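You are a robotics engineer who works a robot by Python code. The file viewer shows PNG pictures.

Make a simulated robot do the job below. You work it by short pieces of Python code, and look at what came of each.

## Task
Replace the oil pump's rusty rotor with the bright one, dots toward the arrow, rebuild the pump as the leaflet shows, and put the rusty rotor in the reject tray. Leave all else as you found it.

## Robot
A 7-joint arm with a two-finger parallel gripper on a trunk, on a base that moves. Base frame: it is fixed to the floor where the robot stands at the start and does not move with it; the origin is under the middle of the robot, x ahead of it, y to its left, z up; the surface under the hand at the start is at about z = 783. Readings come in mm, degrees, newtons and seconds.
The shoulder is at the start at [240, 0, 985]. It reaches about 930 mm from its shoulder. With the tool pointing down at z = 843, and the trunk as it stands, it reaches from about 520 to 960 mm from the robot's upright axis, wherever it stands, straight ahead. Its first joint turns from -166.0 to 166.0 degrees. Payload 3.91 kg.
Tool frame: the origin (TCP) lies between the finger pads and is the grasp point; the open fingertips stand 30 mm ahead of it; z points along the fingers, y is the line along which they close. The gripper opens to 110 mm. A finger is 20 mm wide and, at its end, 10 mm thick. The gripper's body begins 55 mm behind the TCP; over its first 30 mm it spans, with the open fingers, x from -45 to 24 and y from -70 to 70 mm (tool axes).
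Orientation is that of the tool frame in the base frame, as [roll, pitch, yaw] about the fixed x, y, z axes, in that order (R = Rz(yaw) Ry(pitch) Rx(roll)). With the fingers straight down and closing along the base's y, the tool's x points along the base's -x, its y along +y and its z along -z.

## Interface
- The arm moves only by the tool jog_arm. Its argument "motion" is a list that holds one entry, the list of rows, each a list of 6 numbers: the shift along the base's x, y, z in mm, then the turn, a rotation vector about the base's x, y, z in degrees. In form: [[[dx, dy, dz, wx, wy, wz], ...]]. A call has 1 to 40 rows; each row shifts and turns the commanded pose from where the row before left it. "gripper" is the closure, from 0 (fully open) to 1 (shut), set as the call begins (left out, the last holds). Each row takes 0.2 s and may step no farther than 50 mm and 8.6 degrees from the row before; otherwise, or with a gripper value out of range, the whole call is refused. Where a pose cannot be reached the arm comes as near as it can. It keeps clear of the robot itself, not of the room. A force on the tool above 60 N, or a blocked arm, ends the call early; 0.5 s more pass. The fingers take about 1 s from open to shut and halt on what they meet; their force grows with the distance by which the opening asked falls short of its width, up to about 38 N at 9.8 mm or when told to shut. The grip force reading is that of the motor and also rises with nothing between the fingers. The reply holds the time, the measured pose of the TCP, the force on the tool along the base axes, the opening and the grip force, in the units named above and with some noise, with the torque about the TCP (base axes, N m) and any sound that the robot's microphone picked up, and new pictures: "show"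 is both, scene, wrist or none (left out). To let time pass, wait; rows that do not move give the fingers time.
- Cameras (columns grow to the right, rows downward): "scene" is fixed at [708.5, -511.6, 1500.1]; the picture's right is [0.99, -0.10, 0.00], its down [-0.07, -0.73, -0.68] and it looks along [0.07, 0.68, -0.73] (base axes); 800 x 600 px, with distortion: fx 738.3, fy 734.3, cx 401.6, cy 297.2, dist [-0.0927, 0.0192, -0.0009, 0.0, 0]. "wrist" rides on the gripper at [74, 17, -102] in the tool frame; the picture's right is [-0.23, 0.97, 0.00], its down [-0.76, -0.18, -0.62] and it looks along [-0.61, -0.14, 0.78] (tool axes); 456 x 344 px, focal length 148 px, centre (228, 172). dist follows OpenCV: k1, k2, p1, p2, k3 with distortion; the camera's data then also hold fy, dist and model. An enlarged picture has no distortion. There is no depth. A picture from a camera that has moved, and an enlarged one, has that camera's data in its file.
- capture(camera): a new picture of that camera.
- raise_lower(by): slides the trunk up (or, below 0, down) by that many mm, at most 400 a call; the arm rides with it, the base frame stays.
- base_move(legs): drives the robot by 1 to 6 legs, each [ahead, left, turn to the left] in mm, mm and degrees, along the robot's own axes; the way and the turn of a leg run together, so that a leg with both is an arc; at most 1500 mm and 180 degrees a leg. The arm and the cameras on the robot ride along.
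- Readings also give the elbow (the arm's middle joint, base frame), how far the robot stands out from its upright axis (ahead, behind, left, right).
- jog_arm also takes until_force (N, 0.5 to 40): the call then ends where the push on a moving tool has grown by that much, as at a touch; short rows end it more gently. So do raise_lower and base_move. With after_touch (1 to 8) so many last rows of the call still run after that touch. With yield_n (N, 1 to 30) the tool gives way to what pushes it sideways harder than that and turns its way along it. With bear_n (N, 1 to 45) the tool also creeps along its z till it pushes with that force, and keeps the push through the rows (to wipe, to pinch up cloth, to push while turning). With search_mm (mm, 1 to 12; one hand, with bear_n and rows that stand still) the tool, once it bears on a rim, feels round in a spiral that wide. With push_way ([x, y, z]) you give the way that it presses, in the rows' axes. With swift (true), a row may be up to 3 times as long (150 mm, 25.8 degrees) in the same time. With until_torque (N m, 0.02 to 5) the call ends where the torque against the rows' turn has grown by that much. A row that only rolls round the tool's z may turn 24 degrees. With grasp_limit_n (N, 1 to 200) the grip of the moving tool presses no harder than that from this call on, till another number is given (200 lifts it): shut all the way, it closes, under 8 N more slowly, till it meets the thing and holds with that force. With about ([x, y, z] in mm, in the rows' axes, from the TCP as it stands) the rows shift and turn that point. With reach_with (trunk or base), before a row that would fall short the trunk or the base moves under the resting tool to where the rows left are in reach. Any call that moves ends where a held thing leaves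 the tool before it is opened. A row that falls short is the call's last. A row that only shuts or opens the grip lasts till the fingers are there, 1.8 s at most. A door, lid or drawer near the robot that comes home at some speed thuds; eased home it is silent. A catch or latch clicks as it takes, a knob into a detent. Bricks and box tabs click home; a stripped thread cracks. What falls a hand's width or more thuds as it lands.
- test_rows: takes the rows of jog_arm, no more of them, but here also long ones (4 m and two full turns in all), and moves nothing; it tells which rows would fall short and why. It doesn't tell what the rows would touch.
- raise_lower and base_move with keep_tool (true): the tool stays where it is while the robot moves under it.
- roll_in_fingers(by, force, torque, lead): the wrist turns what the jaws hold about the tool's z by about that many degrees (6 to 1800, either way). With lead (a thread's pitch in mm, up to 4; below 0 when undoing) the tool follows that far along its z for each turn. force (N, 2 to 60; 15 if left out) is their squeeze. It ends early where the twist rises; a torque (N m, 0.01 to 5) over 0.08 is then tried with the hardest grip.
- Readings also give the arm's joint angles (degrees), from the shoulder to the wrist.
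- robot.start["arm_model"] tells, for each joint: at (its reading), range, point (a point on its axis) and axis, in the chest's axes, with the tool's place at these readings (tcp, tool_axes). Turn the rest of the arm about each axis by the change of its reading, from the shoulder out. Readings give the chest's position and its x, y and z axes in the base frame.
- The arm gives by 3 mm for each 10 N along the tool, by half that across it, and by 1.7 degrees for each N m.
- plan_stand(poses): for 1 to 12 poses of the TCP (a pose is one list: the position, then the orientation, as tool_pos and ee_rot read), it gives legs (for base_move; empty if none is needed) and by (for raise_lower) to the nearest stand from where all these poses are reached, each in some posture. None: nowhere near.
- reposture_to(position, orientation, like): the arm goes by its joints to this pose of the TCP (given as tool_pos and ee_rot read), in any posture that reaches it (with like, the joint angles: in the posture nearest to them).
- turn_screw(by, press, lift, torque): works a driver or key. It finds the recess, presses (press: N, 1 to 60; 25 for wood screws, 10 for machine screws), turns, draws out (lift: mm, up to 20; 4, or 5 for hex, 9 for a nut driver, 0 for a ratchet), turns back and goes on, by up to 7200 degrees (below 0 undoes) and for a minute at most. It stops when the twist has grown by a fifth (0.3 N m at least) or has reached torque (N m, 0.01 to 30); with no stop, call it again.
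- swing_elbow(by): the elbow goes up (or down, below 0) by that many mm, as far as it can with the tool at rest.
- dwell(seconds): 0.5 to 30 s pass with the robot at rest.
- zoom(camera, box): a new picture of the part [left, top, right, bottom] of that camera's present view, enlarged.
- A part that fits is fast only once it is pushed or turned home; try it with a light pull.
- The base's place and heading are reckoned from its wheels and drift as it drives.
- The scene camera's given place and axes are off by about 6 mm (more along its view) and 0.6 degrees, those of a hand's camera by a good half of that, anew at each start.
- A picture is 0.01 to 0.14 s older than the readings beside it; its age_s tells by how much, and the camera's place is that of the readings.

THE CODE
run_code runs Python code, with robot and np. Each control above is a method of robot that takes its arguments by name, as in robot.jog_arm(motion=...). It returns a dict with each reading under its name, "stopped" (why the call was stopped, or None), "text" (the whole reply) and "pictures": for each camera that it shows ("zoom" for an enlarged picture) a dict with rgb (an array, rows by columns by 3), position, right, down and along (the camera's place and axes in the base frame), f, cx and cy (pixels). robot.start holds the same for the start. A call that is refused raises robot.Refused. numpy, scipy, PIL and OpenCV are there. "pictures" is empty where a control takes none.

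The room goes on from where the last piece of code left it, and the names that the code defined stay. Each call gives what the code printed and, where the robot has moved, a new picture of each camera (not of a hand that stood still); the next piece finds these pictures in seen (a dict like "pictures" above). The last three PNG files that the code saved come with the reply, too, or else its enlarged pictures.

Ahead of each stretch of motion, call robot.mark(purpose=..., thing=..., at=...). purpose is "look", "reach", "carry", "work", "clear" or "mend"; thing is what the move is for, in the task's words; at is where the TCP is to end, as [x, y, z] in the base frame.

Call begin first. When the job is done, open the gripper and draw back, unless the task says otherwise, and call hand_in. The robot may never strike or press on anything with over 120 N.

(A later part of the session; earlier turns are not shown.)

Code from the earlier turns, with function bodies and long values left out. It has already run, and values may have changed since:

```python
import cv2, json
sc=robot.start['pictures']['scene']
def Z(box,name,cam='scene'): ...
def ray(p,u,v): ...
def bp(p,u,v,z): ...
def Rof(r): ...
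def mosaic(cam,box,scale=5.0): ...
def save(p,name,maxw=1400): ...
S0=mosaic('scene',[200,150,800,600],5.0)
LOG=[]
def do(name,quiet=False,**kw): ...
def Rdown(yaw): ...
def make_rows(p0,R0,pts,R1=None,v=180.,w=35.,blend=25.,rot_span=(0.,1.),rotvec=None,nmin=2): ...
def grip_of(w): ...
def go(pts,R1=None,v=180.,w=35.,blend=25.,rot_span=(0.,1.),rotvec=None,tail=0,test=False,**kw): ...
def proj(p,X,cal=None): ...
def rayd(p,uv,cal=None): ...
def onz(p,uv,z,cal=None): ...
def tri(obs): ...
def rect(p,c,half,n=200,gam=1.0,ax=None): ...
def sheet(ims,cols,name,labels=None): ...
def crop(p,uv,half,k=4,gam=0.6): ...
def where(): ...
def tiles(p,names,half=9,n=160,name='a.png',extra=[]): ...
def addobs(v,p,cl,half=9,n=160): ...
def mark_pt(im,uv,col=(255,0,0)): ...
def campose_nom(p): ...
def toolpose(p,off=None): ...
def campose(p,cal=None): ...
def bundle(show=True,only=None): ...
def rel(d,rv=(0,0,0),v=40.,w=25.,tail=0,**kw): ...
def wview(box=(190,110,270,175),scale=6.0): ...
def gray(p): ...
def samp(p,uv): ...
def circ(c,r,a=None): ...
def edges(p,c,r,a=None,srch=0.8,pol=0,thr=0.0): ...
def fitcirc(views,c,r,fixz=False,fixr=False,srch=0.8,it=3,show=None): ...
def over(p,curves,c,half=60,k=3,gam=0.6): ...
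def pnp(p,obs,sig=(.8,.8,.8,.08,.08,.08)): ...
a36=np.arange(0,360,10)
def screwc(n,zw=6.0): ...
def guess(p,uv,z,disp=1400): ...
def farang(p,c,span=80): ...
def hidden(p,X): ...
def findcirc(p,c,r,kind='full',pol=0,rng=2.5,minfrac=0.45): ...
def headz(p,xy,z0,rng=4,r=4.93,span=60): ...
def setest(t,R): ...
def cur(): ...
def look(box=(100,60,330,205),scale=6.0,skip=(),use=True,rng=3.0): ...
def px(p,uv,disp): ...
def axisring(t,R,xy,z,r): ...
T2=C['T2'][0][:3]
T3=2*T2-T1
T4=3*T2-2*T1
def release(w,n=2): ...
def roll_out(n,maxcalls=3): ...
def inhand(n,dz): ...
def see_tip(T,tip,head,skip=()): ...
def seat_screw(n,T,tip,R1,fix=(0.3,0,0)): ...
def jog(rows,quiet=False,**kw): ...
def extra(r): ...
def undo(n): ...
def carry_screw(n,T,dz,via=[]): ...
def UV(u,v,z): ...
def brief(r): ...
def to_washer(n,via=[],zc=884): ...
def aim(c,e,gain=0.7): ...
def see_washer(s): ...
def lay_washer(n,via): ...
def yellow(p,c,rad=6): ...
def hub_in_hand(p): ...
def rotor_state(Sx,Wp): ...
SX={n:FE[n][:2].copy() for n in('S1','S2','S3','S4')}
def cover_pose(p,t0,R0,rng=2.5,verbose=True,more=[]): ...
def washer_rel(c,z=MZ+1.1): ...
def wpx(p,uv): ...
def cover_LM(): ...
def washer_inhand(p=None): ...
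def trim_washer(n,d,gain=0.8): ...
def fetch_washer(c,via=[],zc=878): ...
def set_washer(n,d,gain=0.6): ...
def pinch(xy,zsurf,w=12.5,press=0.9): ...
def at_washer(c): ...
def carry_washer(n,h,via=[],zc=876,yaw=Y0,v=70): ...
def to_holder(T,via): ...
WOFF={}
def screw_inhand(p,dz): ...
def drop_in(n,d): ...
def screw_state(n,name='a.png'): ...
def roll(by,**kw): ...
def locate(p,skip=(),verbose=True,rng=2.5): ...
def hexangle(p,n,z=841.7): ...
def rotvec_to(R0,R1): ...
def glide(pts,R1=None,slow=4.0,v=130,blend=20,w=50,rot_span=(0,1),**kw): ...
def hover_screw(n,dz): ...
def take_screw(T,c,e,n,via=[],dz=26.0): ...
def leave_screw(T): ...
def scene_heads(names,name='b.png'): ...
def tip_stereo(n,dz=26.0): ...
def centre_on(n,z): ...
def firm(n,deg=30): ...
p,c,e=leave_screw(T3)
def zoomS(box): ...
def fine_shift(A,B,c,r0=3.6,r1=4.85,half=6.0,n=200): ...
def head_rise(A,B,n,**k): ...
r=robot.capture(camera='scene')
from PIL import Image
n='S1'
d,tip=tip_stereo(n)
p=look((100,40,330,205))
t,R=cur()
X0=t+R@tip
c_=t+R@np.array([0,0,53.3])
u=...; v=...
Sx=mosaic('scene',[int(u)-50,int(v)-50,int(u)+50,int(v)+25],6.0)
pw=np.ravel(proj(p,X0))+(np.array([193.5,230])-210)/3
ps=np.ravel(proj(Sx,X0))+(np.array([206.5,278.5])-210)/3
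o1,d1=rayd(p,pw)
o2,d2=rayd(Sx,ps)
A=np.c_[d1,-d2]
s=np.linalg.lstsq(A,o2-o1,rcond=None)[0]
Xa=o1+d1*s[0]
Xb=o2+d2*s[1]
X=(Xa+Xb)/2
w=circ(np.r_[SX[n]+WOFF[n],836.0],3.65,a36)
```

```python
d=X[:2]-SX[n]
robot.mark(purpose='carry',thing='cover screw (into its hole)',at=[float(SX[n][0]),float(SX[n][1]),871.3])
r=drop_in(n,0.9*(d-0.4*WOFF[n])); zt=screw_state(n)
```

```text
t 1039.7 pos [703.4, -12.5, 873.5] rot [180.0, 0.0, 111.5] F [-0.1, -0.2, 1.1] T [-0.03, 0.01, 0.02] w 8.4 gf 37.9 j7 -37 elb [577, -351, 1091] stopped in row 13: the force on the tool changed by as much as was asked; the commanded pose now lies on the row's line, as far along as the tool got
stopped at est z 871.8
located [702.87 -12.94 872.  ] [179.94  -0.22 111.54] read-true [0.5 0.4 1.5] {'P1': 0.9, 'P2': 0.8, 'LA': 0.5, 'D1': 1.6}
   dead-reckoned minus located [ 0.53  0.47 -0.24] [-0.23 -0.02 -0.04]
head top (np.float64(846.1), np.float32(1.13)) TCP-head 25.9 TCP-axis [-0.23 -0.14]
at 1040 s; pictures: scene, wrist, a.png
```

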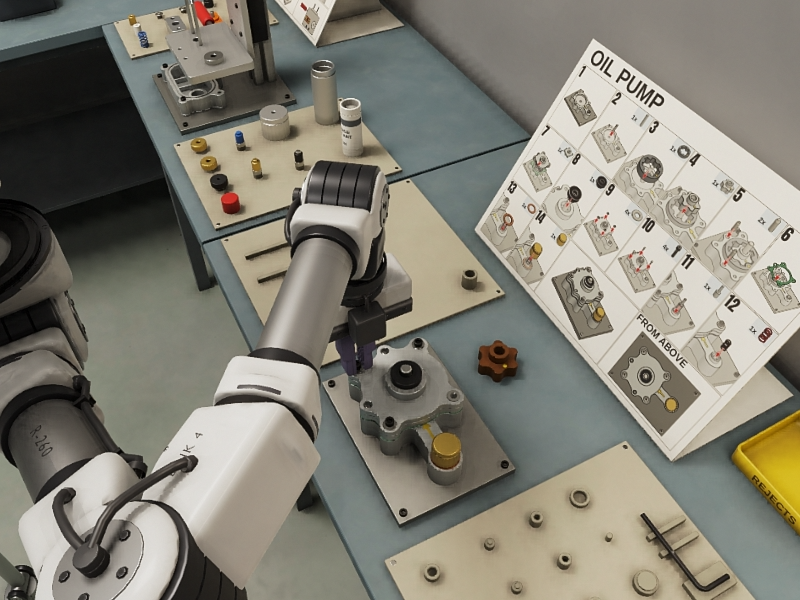

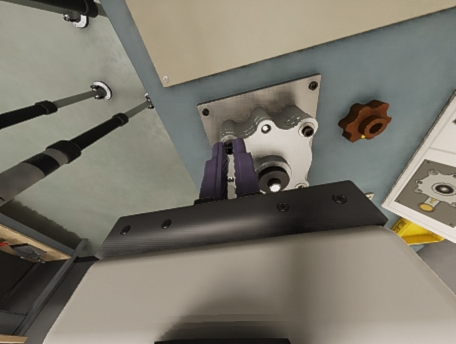

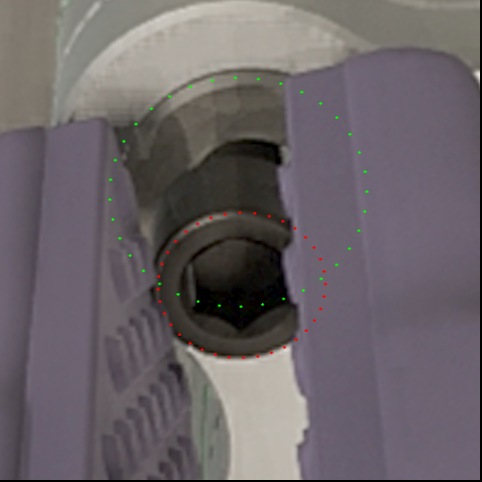

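```python
robot.mark(purpose='work',thing='cover screw (run it in)',at=[float(SX[n][0]),float(SX[n][1]),868.0])
r=roll(1080,force=20,torque=0.5); zt=screw_state(n)
```

```text
t 1099.5 pos [703.9, -11.8, 870.4] rot [179.8, -0.2, -68.4] F [-0.2, 0.6, 0.2] T [-0.02, 0.01, -0.01] w 16.5 gf 0.1 j7 138 elb [550, -331, 1152] mean force: [0.08, 0.09, -0.18] / fingers rolled: 1080.0 / strokes: 7
located [702.85 -13.41 868.96] [179.89  -0.24 -68.56] read-true [1.  1.6 1.4] {'LB': 0.6, 'D2': 0.3, 'seal': 0.6}
   dead-reckoned minus located [ 0.65  1.61 -0.26] [0.01 0.1  0.16]
head top (np.float64(841.91), np.float32(0.99)) TCP-head 27.05 TCP-axis [-0.25 -0.61]
at 1100 s; pictures: scene, wrist, a.png
```

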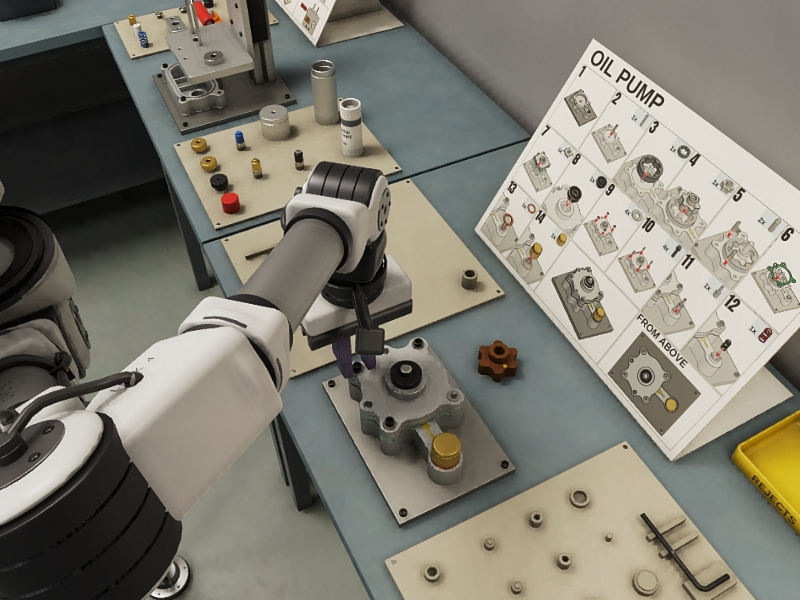

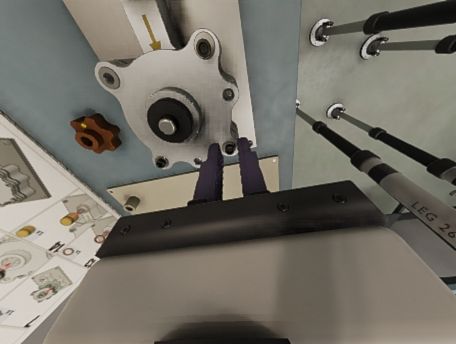

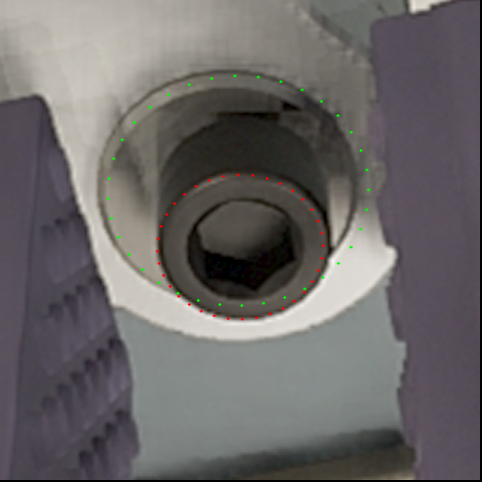

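```python
Sx=mosaic('scene',[335,325,475,480],6.0); print('scene head z',headz(Sx,SX[n],842.5,3),'first',headz(S0,SX[n],842,3))
centre_on(n,868.4)
r=roll(900,force=38,torque=0.5); zt=screw_state(n)
```

```text
scene head z (np.float64(842.9), np.float32(1.13)) first (np.float64(841.9), np.float32(1.09))
t 1145.5 pos [703.7, -12.0, 869.3] rot [-179.5, 0.1, 6.9] F [0.2, 0.7, -0.5] T [-0.01, -0.03, 0.02] w 15.6 gf 0.0 j7 68 elb [579, -353, 1070] mean force: [-0.16, 0.39, -0.17] / fingers rolled: 424.0 / strokes: 5 / stopped: it turns too hard, or the strokes slip, at about 0.16 N m
located [703.72 -13.3  868.04] [-179.55   -0.12    6.93] read-true [-0.   1.3  1.3] {'P2': 0.4, 'D1': 1.7, 'D2': 1.3, 'seal': 0.2}
   dead-reckoned minus located [-0.42  1.3  -0.44] [ 0.03  0.22 -0.03]
head top (np.float64(842.14), np.float32(0.81)) TCP-head 25.9 TCP-axis [ 0.62 -0.5 ]
at 1146 s; pictures: scene, wrist, a.png
```

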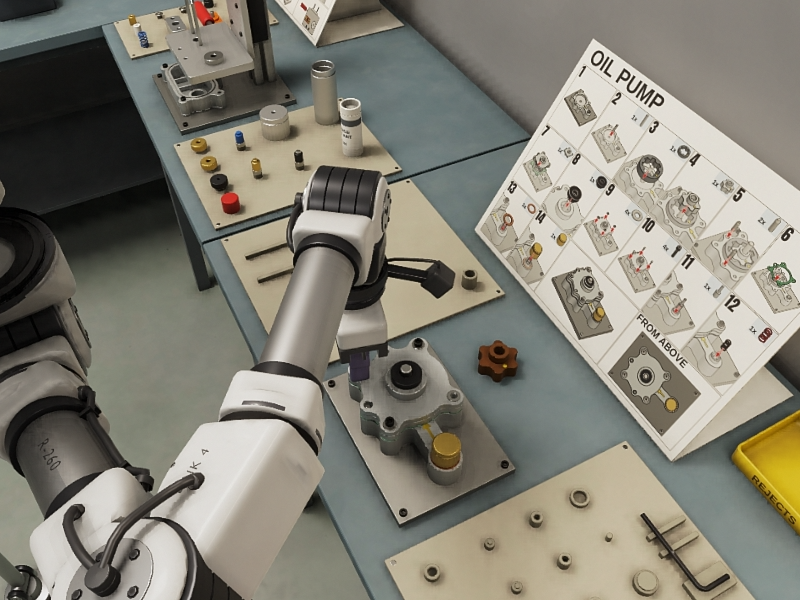

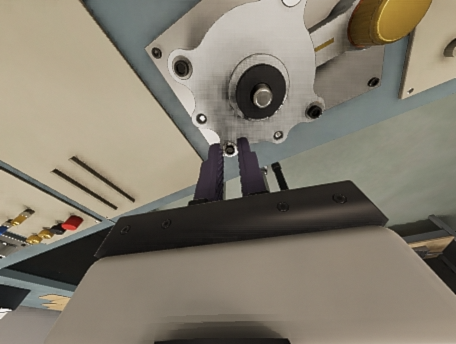

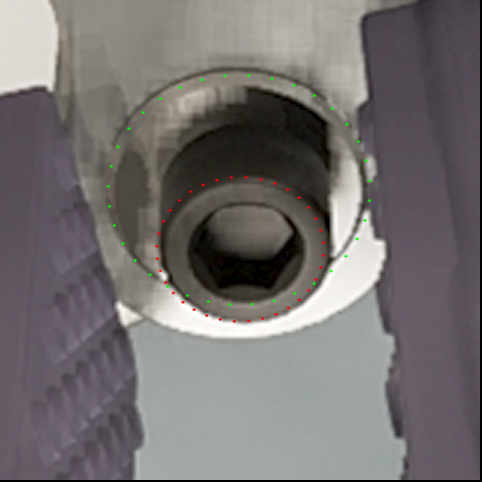

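```python
robot.mark(purpose='work',thing='cover screw (tighten)',at=[float(SX[n][0]),float(SX[n][1]),867.4])
firm(n,deg=75)
```

```text
located [703.71 -13.32 868.03] [-179.55   -0.11    6.94] read-true [-0.   1.3  1.3] {'P2': 0.4, 'D1': 1.6, 'D2': 1.3, 'seal': 0.2}
   dead-reckoned minus located [0.01 0.01 0.01] [-0.   -0.01 -0.01]
t 1147.0 pos [703.8, -12.1, 869.3] rot [-179.5, 0.1, 7.0] F [0.3, -0.3, 0.0] T [-0.03, 0.01, 0.05] w 8.7 gf 37.4 j7 68 elb [579, -353, 1070] mean force: [-0.18, -0.11, 0.12]
t 1153.5 pos [703.3, -12.2, 869.3] rot [180.0, 0.0, -67.9] F [-3.9, -0.7, -0.3] T [-0.04, 0.03, 0.08] w 8.7 gf 37.7 j7 141 elb [574, -346, 1100] mean force: [-3.8, -0.58, -0.03]
located [702.97 -13.72 867.71] [-180.     -0.05  -67.9 ] read-true [0.3 1.5 1.6] {'P2': 2.8, 'LA': 1.1, 'LB': 1.5, 'D2': 0.1, 'seal': 0.4}
   dead-reckoned minus located [ 0.74  0.4  -0.31] [ 0.11 -0.44 -0.16]
hex 22 -> 14 (np.float64(841.15), np.float32(1.07))
at 1154 s; pictures: scene, wrist, a.png
```

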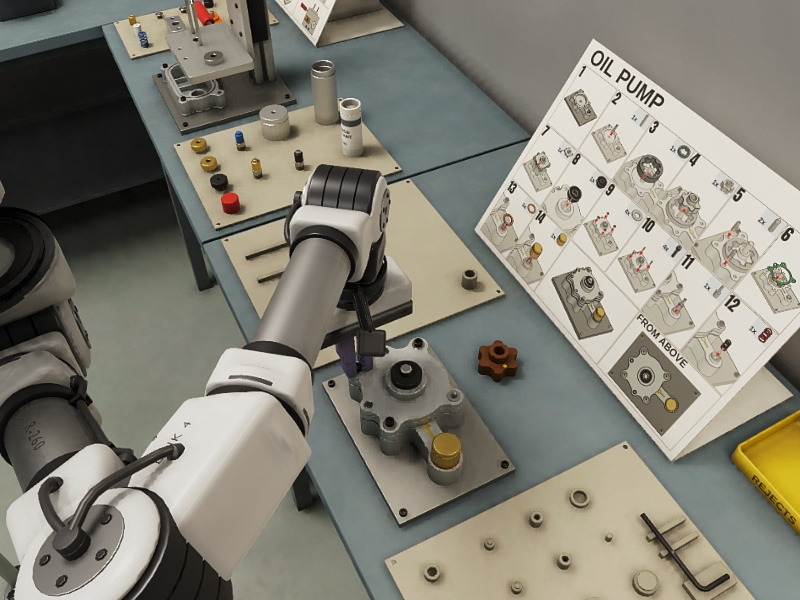

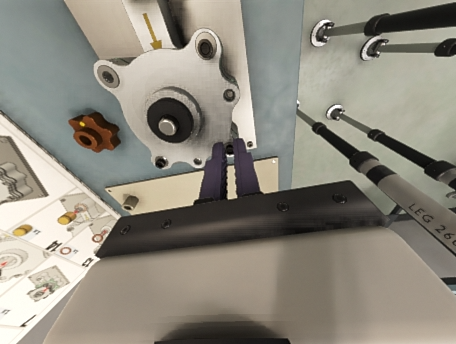

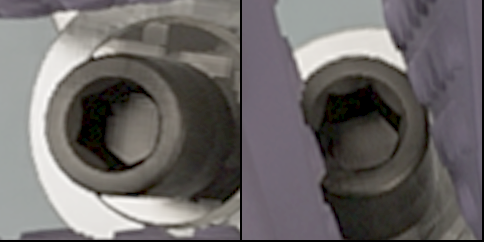

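```python
p0=look((100,30,375,205)); a0=hexangle(p0,n)
r=jog([[0,0,0,0,0,-2.5]]*8+[[0]*6]*2,until_torque=0.35)
p=look((100,30,375,205)); print('hex',a0,'->',hexangle(p,n),headz(p,SX[n],842,3))
sheet([rect(q,np.r_[SX[n],841.7],8,240,0.5) for q in (p0,p)],2,'a.png')
```

```text
located [703.04 -13.71 867.77] [179.99  -0.06 -67.92] read-true [0.3 1.5 1.5] {'P2': 1.5, 'LA': 1.0, 'LB': 1.6, 'D1': 3.3, 'D2': 0.5, 'seal': 0.6}
   dead-reckoned minus located [-0.06 -0.01 -0.06] [ 0.01 -0.01  0.01]
t 1155.6 pos [703.2, -12.3, 869.3] rot [-179.9, -0.1, -88.1] F [-3.4, 0.0, -0.1] T [0.01, 0.1, 0.02] w 8.8 gf 37.5 j7 160 elb [564, -341, 1113] mean force: [-3.09, -0.02, -0.12]
located [702.89 -13.66 867.69] [179.92  -0.23 -88.18] read-true [0.3 1.4 1.6] {'P1': 1.2, 'LA': 0.6, 'D2': 0.7, 'seal': 0.1}
   dead-reckoned minus located [ 0.15 -0.05  0.08] [ 0.17 -0.07  0.26]
hex 14 -> 5 (np.float64(841.15), np.float32(1.22))
at 1156 s; pictures: scene, wrist, a.png
```

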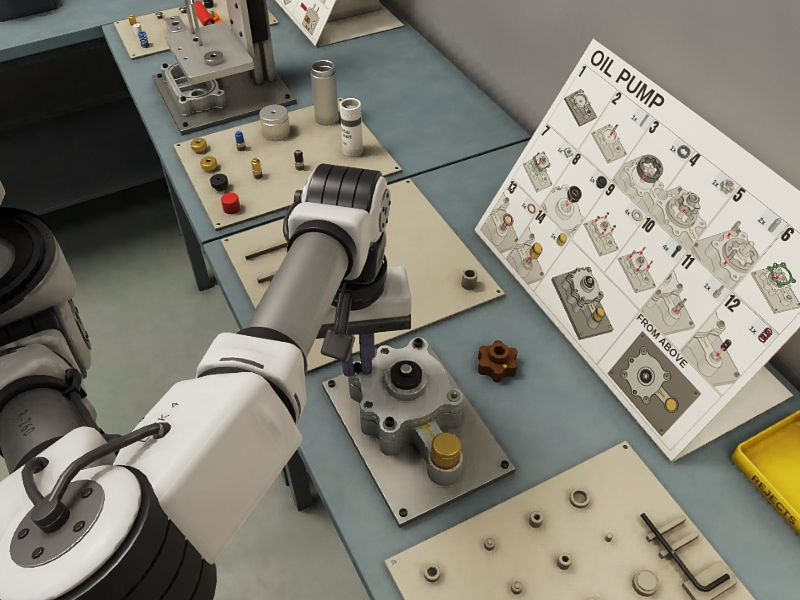

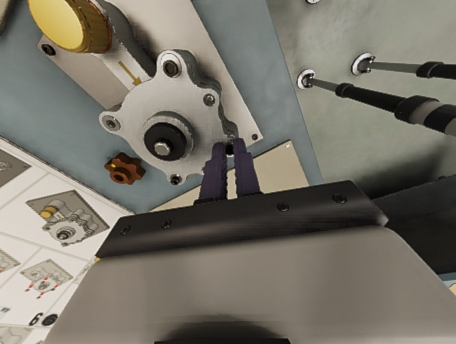

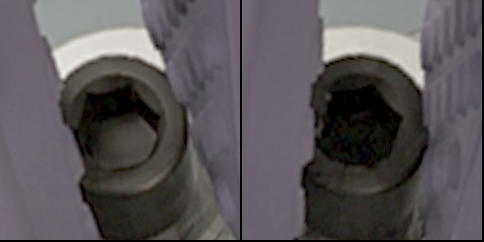

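```python
p,c,e=leave_screw(T4)
Sx=scene_heads(['S1','S2','S4'])
for k in ['S1','S2','S4']: print(k,head_rise(S0,Sx,k))
save(p['rgb'],'a.png')
```

```text
t 1165.1 pos [928.3, -327.4, 851.7] rot [-179.9, 0.1, 111.4] F [-0.1, 0.3, 0.4] T [-0.02, -0.03, 0.0] w 19.9 gf 0.1 j7 -99 elb [572, -368, 1018] mean force: [-0.12, -0.17, 0.09]
no landmarks
   dead-reckoned minus located [-1.01 -1.61 -1.03] [-0.02 -0.12 -0.2 ]
head seen [ 926.61 -328.96  811.7 ] (0.04468232224830171, 1.0, 1.0190702676773071) holder [ 926.75 -329.7   795.75]
S1 head z now (np.float64(841.75), np.float32(1.16)) at first (np.float64(841.9), np.float32(1.09)) hex now 10 at first 20
S2 head z now (np.float64(841.95), np.float32(1.14)) at first (np.float64(841.9), np.float32(1.01)) hex now 56 at first 20
S4 head z now (np.float64(841.75), np.float32(1.23)) at first (np.float64(841.85), np.float32(1.12)) hex now 46 at first 20
S1 -0.074
S2 -0.006
S4 -0.071
at 1165 s; pictures: scene, wrist, b.png, a.png
```

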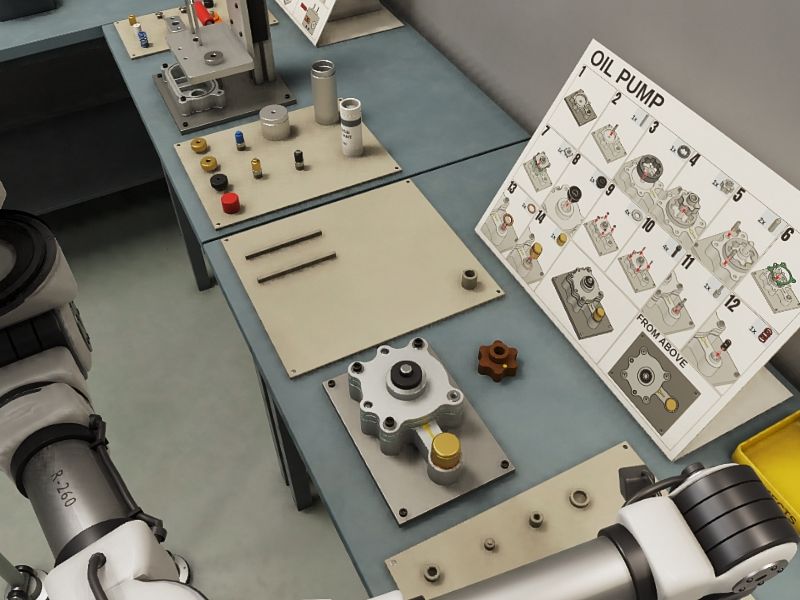

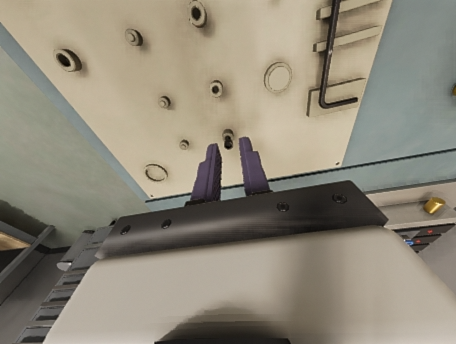

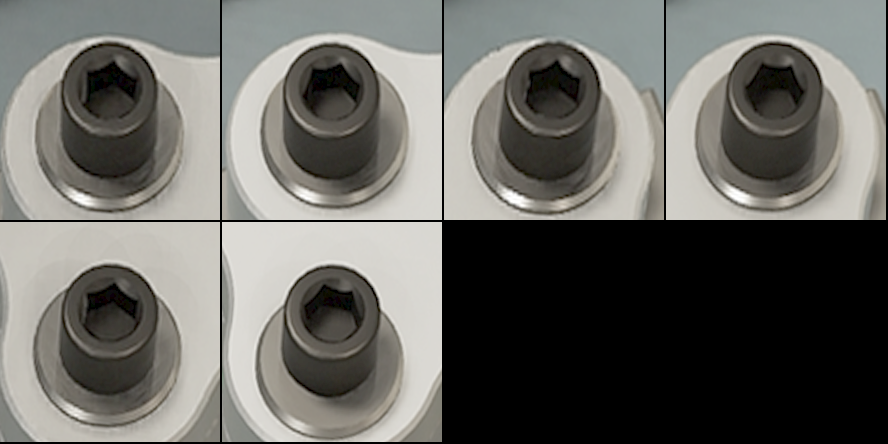

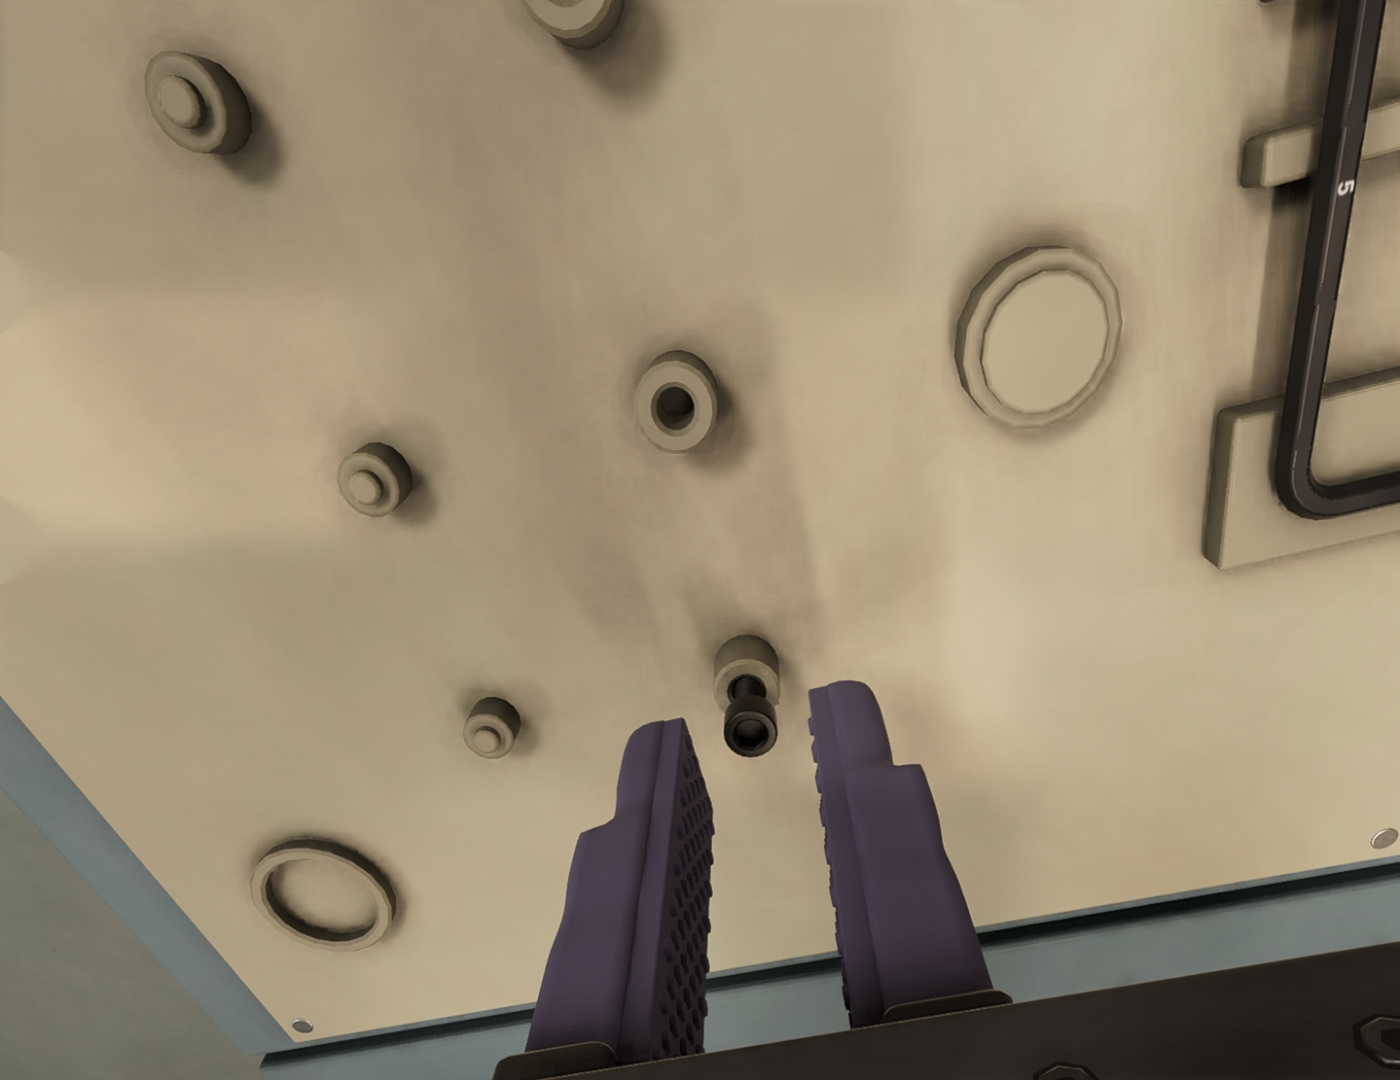

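```python
for T in (T2,T3,T4):
    for rr,kind,pol in ((7.0,'far',0),(3.6,'full',1)):
        f=findcirc(p,T,rr,kind,pol,3.0)
        if f is not None:
            a=farang(p,T) if kind=='far' else np.arange(0,360,5.)
            x,med,nn=fitcirc([(p,a,pol)],f[0],rr,fixz=True,fixr=False,srch=0.6,it=3)
            print(rr,kind,(f[0]-T).round(2),np.round(f[1:],2),'free r',(x[:3]-T).round(2),x[3].round(2),round(med,3))
cv=[circ(T,7.0,a36) for T in (T3,T4)]+[circ(T,3.6,a36) for T in (T3,T4)]
sheet([over(p,cv,T3,70,3),over(p,cv,T4,70,3)],2,'a.png')
```

```text
7.0 far [-1.32  2.12 -0.  ] [0.06 0.85 0.45] free r [-1.25  1.24 -0.  ] 6.28 0.057
3.6 full [-1.21  0.7  -0.  ] [0.12 0.89 0.62] free r [-1.3   0.79 -0.  ] 3.49 0.078
7.0 far [ 2.46 -2.23  0.  ] [0.07 0.56 0.52] free r [ 2.25 -2.07  0.  ] 7.2 0.118
3.6 full [-1.08  0.87  0.  ] [0.09 0.65 0.56] free r [-0.85  0.79  0.  ] 3.82 0.048
at 1165 s; pictures: a.png
```

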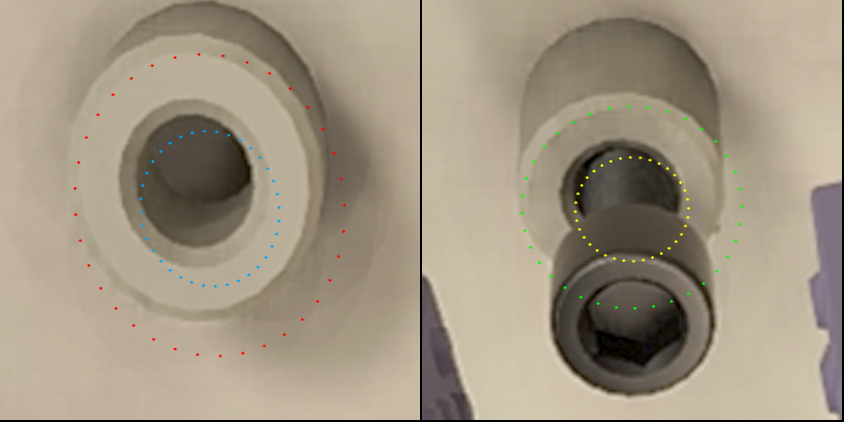

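```python
t,R=cur(); sh=np.array([1.12,-0.8,0]); t=t+sh; c=c+sh; setest(t,R); print(t,c)
n='S3'
robot.mark(purpose='reach',thing='cover screw (in its holder)',at=[float(T4[0]),float(T4[1]),838.0])
h=take_screw(T4,c,t.copy(),n,via=[])
d,tip=tip_stereo(n); print(d,tip)
```

```text
[ 928.887 -328.892  850.025] [ 927.725 -329.756  811.7  ]
t 1167.2 pos [926.4, -329.2, 839.7] rot [-179.8, 0.2, 111.5] F [-0.2, 0.8, 0.6] T [-0.04, 0.02, 0.03] w 8.3 gf 37.6 j7 -99 elb [568, -371, 1014] mean force: [-0.48, -0.18, 0.18]
t 1172.9 pos [802.4, -59.3, 894.2] rot [-179.8, 0.2, 111.5] F [-0.4, 0.1, 0.3] T [-0.03, 0.02, -0.01] w 8.3 gf 38.0 j7 -53 elb [586, -348, 1072] mean force: [0.26, 0.03, 0.08]
located [802.45 -60.27 893.28] [-179.85    0.12  111.45] read-true [-0.1  1.   0.9] {'P1': 1.5, 'P4': 0.4, 'D1': 0.4, 'D2': 0.8, 'seal': 0.5}
   dead-reckoned minus located [0.9  0.34 0.22] [ 0.16 -0.1  -0.1 ]
head [-0.24 -0.07 26.4 ] tip [ 0.11  0.48 53.3 ]
tip - hole [-0.48 -0.19  3.98] lean [0.7 1. ] washer off [0.26 0.05]
located [802.46 -60.27 893.28] [-179.85    0.12  111.45] read-true [-0.1  1.   0.9] {'P1': 1.5, 'P4': 0.4, 'D1': 0.4, 'D2': 0.8, 'seal': 0.5}
   dead-reckoned minus located [-0. -0. -0.] [-0. -0.  0.]
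tip in hand [ 0.5   0.56 52.49] to hole [-0.55  0.2   4.79] score 0.58 washer off [0.26 0.05]
[-0.546  0.199] [ 0.5    0.56  52.491]
at 1173 s; pictures: scene, wrist, a.png
```

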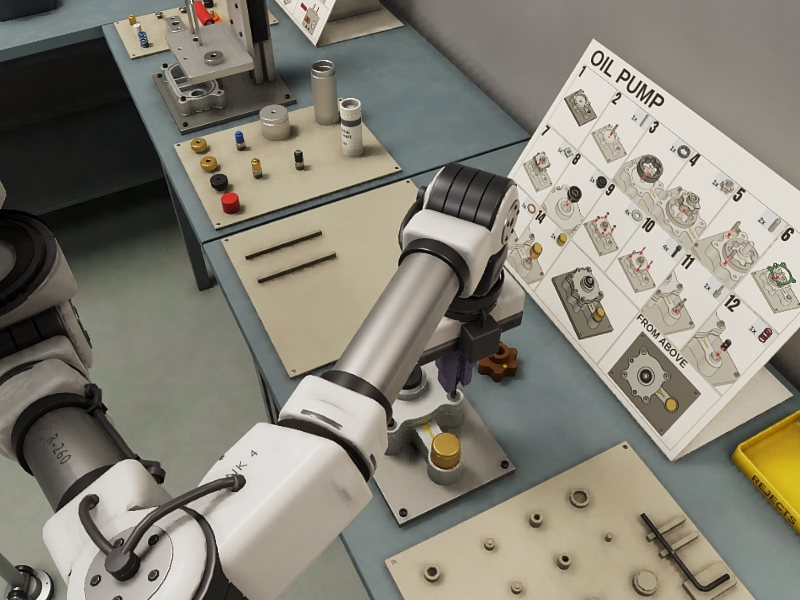

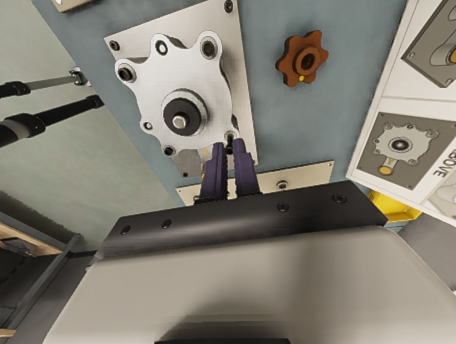

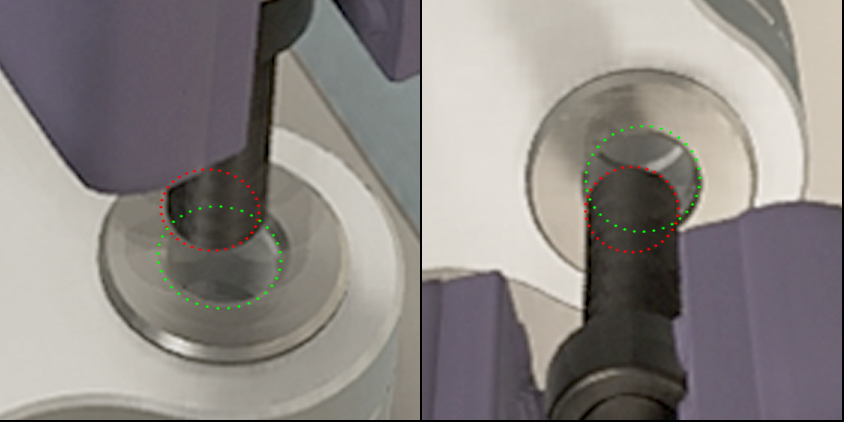

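```python
robot.mark(purpose='carry',thing='cover screw (into its hole)',at=[float(SX[n][0]),float(SX[n][1]),871.3])
r=drop_in(n,0.9*(np.array([-0.5,0.0])-0.4*WOFF[n])); zt=screw_state(n)
```

```text
t 1176.2 pos [803.0, -58.5, 872.2] rot [-179.8, 0.3, 111.5] F [0.3, 0.2, 0.3] T [-0.04, -0.01, -0.02] w 8.3 gf 38.0 j7 -53 elb [588, -351, 1064] stopped in row 14: the force on the tool changed by as much as was asked; the commanded pose now lies on the row's line, as far along as the tool got
stopped at est z 870.5
located [803.17 -60.37 871.19] [-179.73    0.    111.46] read-true [-0.2  1.9  1. ] {'P4': 0.8, 'RA': 0.9, 'D2': 0.4, 'seal': 0.4}
   dead-reckoned minus located [-0.17  0.11 -0.67] [-0.25 -0.18  0.04]
head top (np.float64(846.34), np.float32(1.02)) TCP-head 24.85 TCP-axis [-0.08 -0.42]
at 1176 s; pictures: scene, wrist, a.png
```

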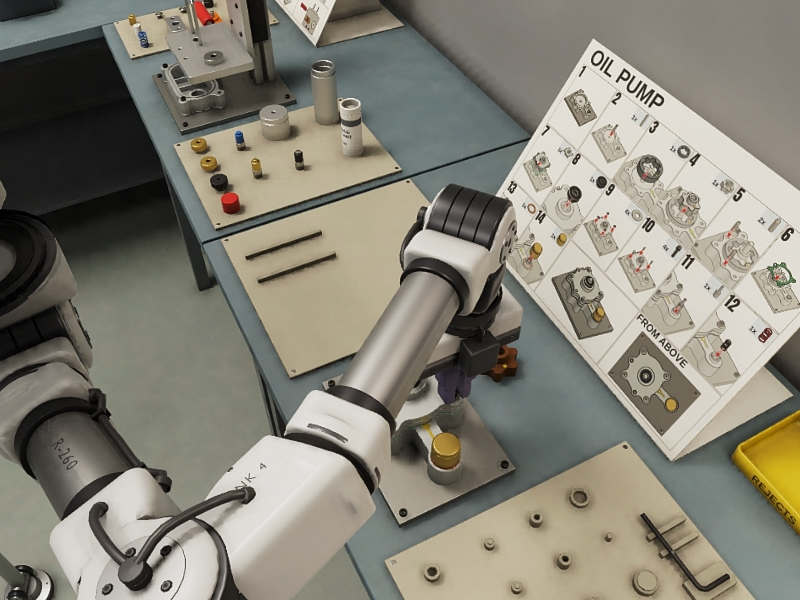

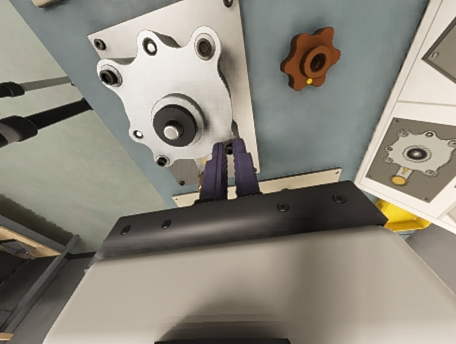

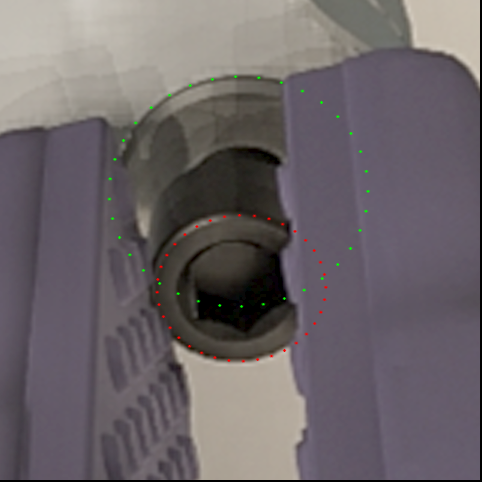

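```python
robot.mark(purpose='work',thing='cover screw (run it in)',at=[float(SX[n][0]),float(SX[n][1]),868.0])
r=roll(1080,force=20,torque=0.5); zt=screw_state(n)
```

```text
t 1236.5 pos [802.2, -59.4, 870.3] rot [-179.8, 0.2, -69.9] F [0.0, 0.2, -0.2] T [0.02, 0.03, -0.01] w 15.4 gf 0.1 j7 130 elb [598, -351, 1016] mean force: [0.05, 0.28, -0.05] / fingers rolled: 1080.0 / strokes: 7
located [802.9  -60.41 868.54] [-179.69    0.08  -69.88] read-true [-0.7  1.   1.8] {'P1': 1.1, 'P2': 1.4, 'P3': 0.2, 'D2': 1.2}
   dead-reckoned minus located [-1.1   1.01  0.06] [ 0.08  0.15 -0.02]
head top (np.float64(842.64), np.float32(0.97)) TCP-head 25.9 TCP-axis [-0.35 -0.46]
at 1237 s; pictures: scene, wrist, a.png
```

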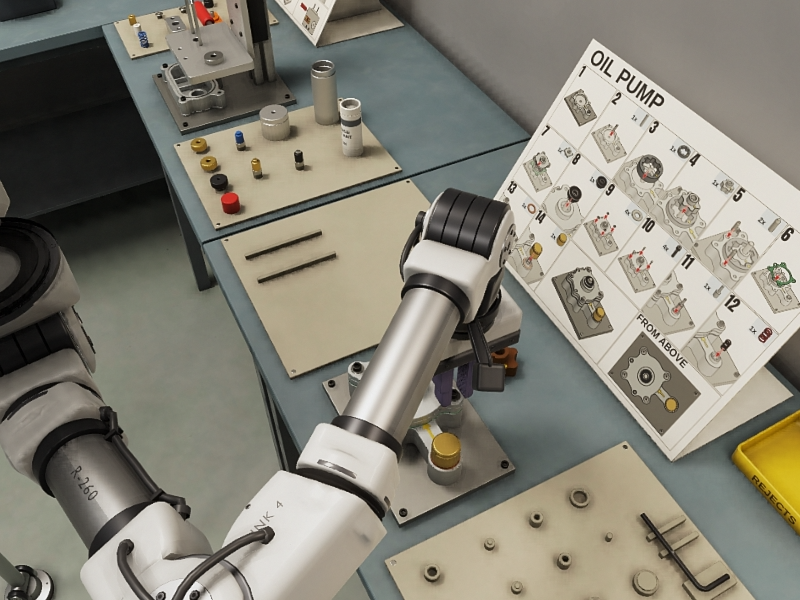

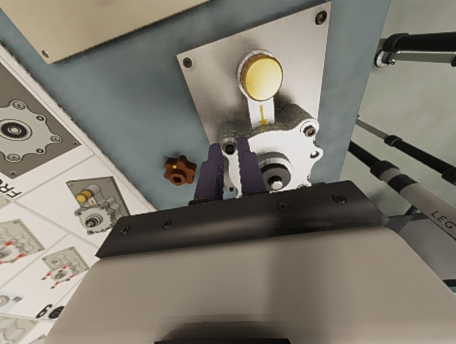

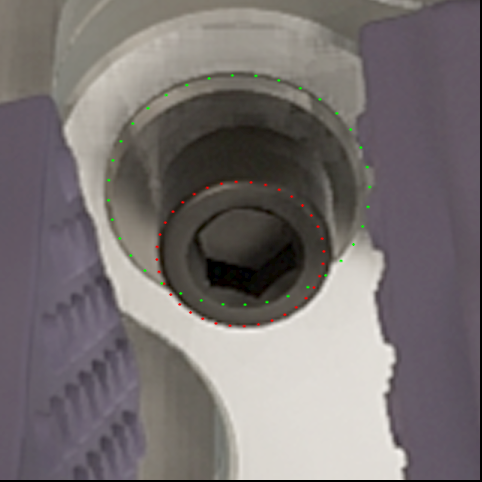

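```python
r=roll(900,force=38,torque=0.5); zt=screw_state(n)
```

```text
t 1268.6 pos [802.6, -59.6, 869.7] rot [-179.6, 0.4, -63.2] F [1.2, 0.2, 0.2] T [0.01, 0.04, 0.01] w 15.9 gf 0.1 j7 120 elb [580, -345, 1080] mean force: [-0.14, 0.21, 0.07] / fingers rolled: 340.0 / strokes: 4 / stopped: it turns too hard, or the strokes slip, at about 0.13 N m
located [802.57 -60.   868.  ] [-179.58    0.12  -63.09] read-true [0.  0.4 1.7] {'P3': 0.3, 'D2': 0.4}
   dead-reckoned minus located [-0.37  0.4  -0.  ] [ 0.24  0.14 -0.11]
head top (np.float64(841.85), np.float32(0.87)) TCP-head 26.15 TCP-axis [-0.68 -0.05]
at 1269 s; pictures: scene, wrist, a.png
```

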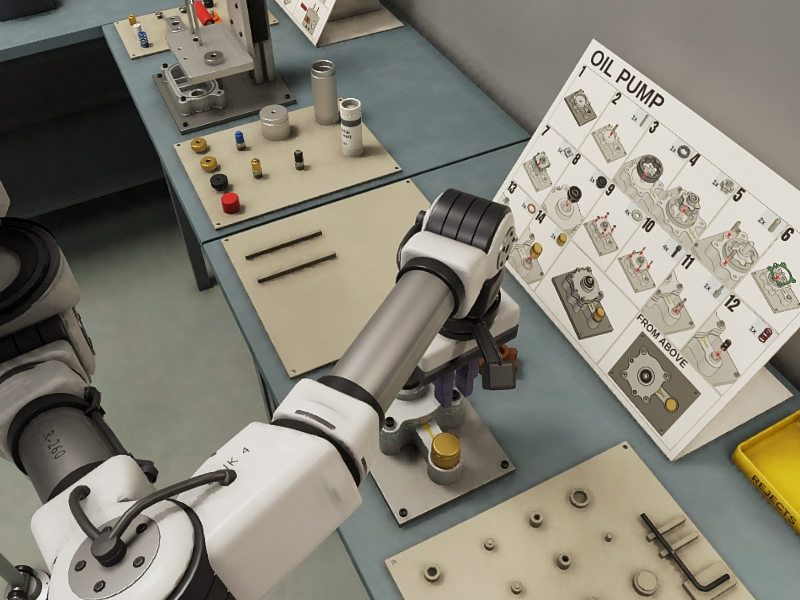

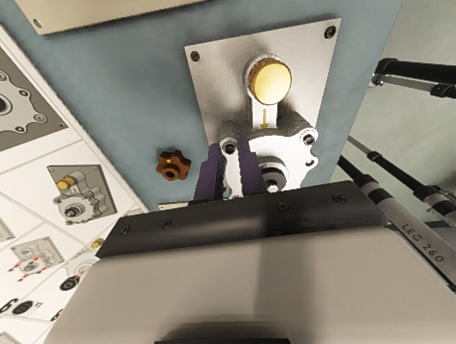

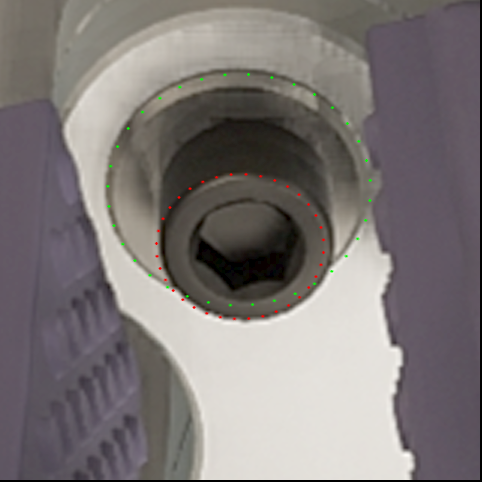

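```python
robot.mark(purpose='work',thing='cover screw (tighten)',at=[float(SX[n][0]),float(SX[n][1]),867.4])
p0=look((100,30,375,205)); a0=hexangle(p0,n); t,R=cur()
dd=np.r_[0.8*(SX[n]-t[:2]),867.5-t[2]]
jog([np.r_[dd/8,0,0,7.5]]*8+[[0]*6],quiet=True); jog([[0]*6]*2,gripper=1.0)
r=jog([[0,0,0,0,0,-2.5]]*32+[[0]*6]*2,until_torque=0.35)
p=look((100,30,375,205)); print('hex',a0,'->',hexangle(p,n),headz(p,SX[n],842,3))
sheet([rect(q,np.r_[SX[n],841.7],8,240,0.5) for q in (p0,p)],2,'a.png')
```

```text
located [802.7  -60.02 867.75] [-179.5     0.24  -63.15] read-true [-0.1  0.4  2. ] {'P3': 0.4, 'P4': 1.0, 'D2': 2.1}
   dead-reckoned minus located [-0.13  0.01  0.25] [-0.14  0.02  0.06]
t 1271.6 pos [805.9, -60.4, 869.3] rot [-179.6, 0.4, -3.1] F [1.0, -0.7, 0.3] T [0.0, 0.02, -0.01] w 9.0 gf 38.1 j7 62 elb [588, -351, 1040] mean force: [-0.15, -0.4, -0.12]
t 1278.5 pos [803.2, -59.4, 869.1] rot [-179.6, 0.5, -83.3] F [-2.8, -1.8, -0.8] T [-0.06, 0.07, 0.06] w 9.0 gf 37.8 j7 140 elb [576, -343, 1094] mean force: [-2.15, -0.96, 0.11]
located [802.56 -60.52 867.7 ] [-179.41    0.52  -83.33] read-true [0.6 1.1 1.4] {'P1': 1.0, 'P3': 0.4, 'LA': 0.5, 'D2': 0.9, 'seal': 0.4}
   dead-reckoned minus located [ 0.58  0.55 -0.2 ] [-0.29  0.05  0.18]
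hex 27 -> 3 (np.float64(841.5), np.float32(1.13))
at 1279 s; pictures: scene, wrist, a.png
```

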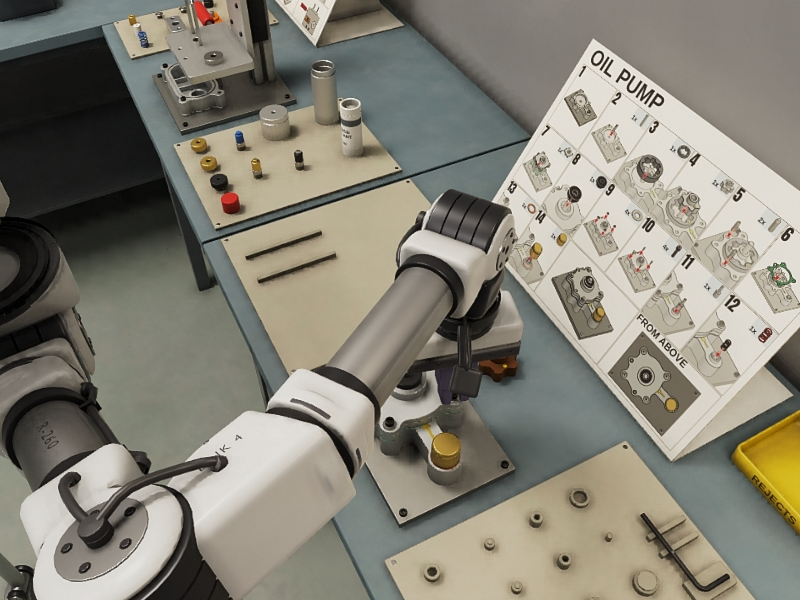

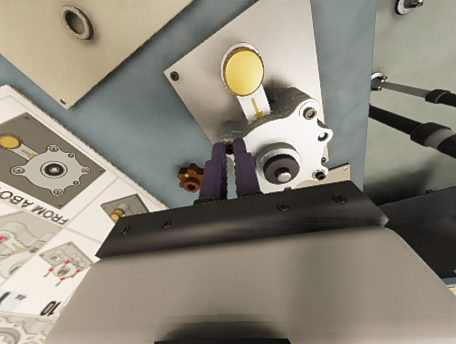

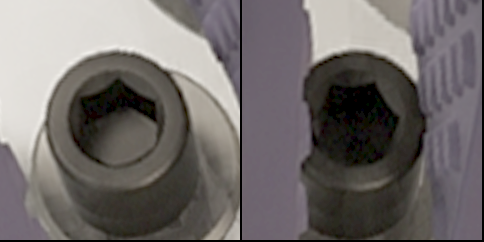

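```python
p0=look((100,30,375,205)); a0=hexangle(p0,n)
r=jog([[0,0,0,0,0,-2.5]]*8+[[0]*6]*2,until_torque=0.35)
p=look((100,30,375,205)); print('hex',a0,'->',hexangle(p,n),headz(p,SX[n],842,3))
sheet([rect(q,np.r_[SX[n],841.7],8,240,0.5) for q in (p0,p)],2,'a.png')
```

```text
located [802.56 -60.52 867.7 ] [-179.41    0.52  -83.34] read-true [0.6 1.1 1.4] {'P1': 1.0, 'P3': 0.4, 'LA': 0.4, 'D2': 0.9, 'seal': 0.4}
   dead-reckoned minus located [ 0.  0. -0.] [-0.  0.  0.]
t 1280.8 pos [803.2, -59.0, 869.0] rot [-179.7, 0.3, -103.5] F [-4.3, -1.1, -0.6] T [0.02, -0.02, 0.02] w 8.2 gf 38.8 j7 160 elb [578, -343, 1090] mean force: [-3.07, -0.33, -0.13]
located [802.48 -60.03 867.53] [-179.44    0.16 -103.39] read-true [0.7 1.  1.5] {'P1': 1.6, 'P3': 0.5, 'D1': 0.5, 'D2': 1.3, 'seal': 0.2}
   dead-reckoned minus located [ 0.08 -0.48  0.17] [ 0.34 -0.12  0.06]
hex 3 -> 25 (np.float64(841.25), np.float32(1.13))
at 1281 s; pictures: scene, wrist, a.png
```

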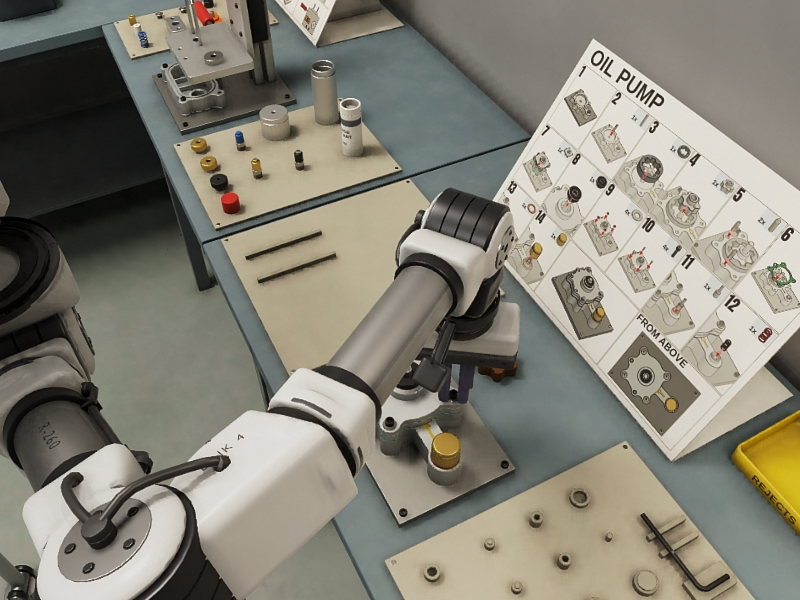

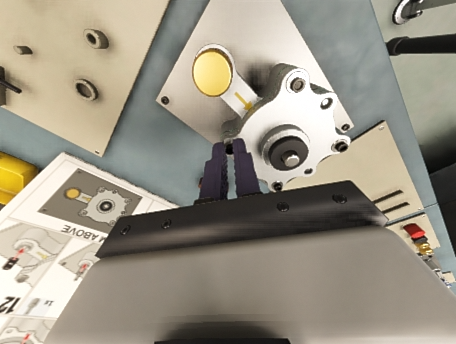

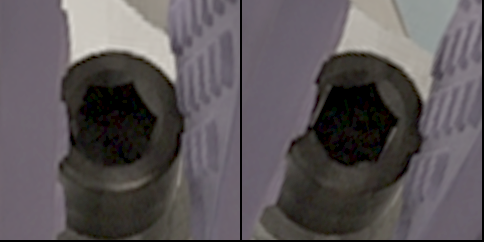

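```python
t,R=cur(); robot.mark(purpose='clear',thing='cover screw (tight)',at=[float(t[0]),float(t[1]),900.0]); release(20,1)
jog([[0,0,3,0,0,0],[0,0,7,0,0,0]],quiet=True); t,R=cur()
n='S2'; s=SX[n]
robot.mark(purpose='reach',thing='first cover screw (retighten)',at=[float(s[0]),float(s[1]),867.5])
r=glide([[t[0],t[1],908],[s[0],s[1],908],[s[0],s[1],879]],Rdown(11.0),v=90,w=42,blend=15,rot_span=(0.05,0.9))
p0=look((100,30,375,205)); t,R=cur(); print('TCP-axis',(t[:2]-s).round(2),'hex',hexangle(p0,n))
sheet([over(p0,[circ(np.r_[s,841.8],4.6,a36)],np.r_[s,841],120,2)],1,'a.png')
```

```text
t 1287.4 pos [775.3, 15.3, 881.7] rot [179.7, 0.3, 11.0] F [0.1, 0.1, 0.5] T [0.01, 0.02, 0.0] w 19.3 gf 0.1 j7 62 elb [634, -313, 1041] mean force: [0.34, 0.09, -0.28]
located [775.26  14.45 879.99] [179.97   0.2   10.94] read-true [0.  0.9 1.7] {'P1': 0.9, 'P2': 2.1, 'P3': 1.1, 'P4': 0.1, 'D1': 0.9, 'D2': 0.3, 'seal': 1.1}
   dead-reckoned minus located [-1.01  0.3  -0.99] [ 0.07 -0.19  0.06]
TCP-axis [ 1.01 -0.3 ] hex 55
at 1287 s; pictures: scene, wrist, a.png
```

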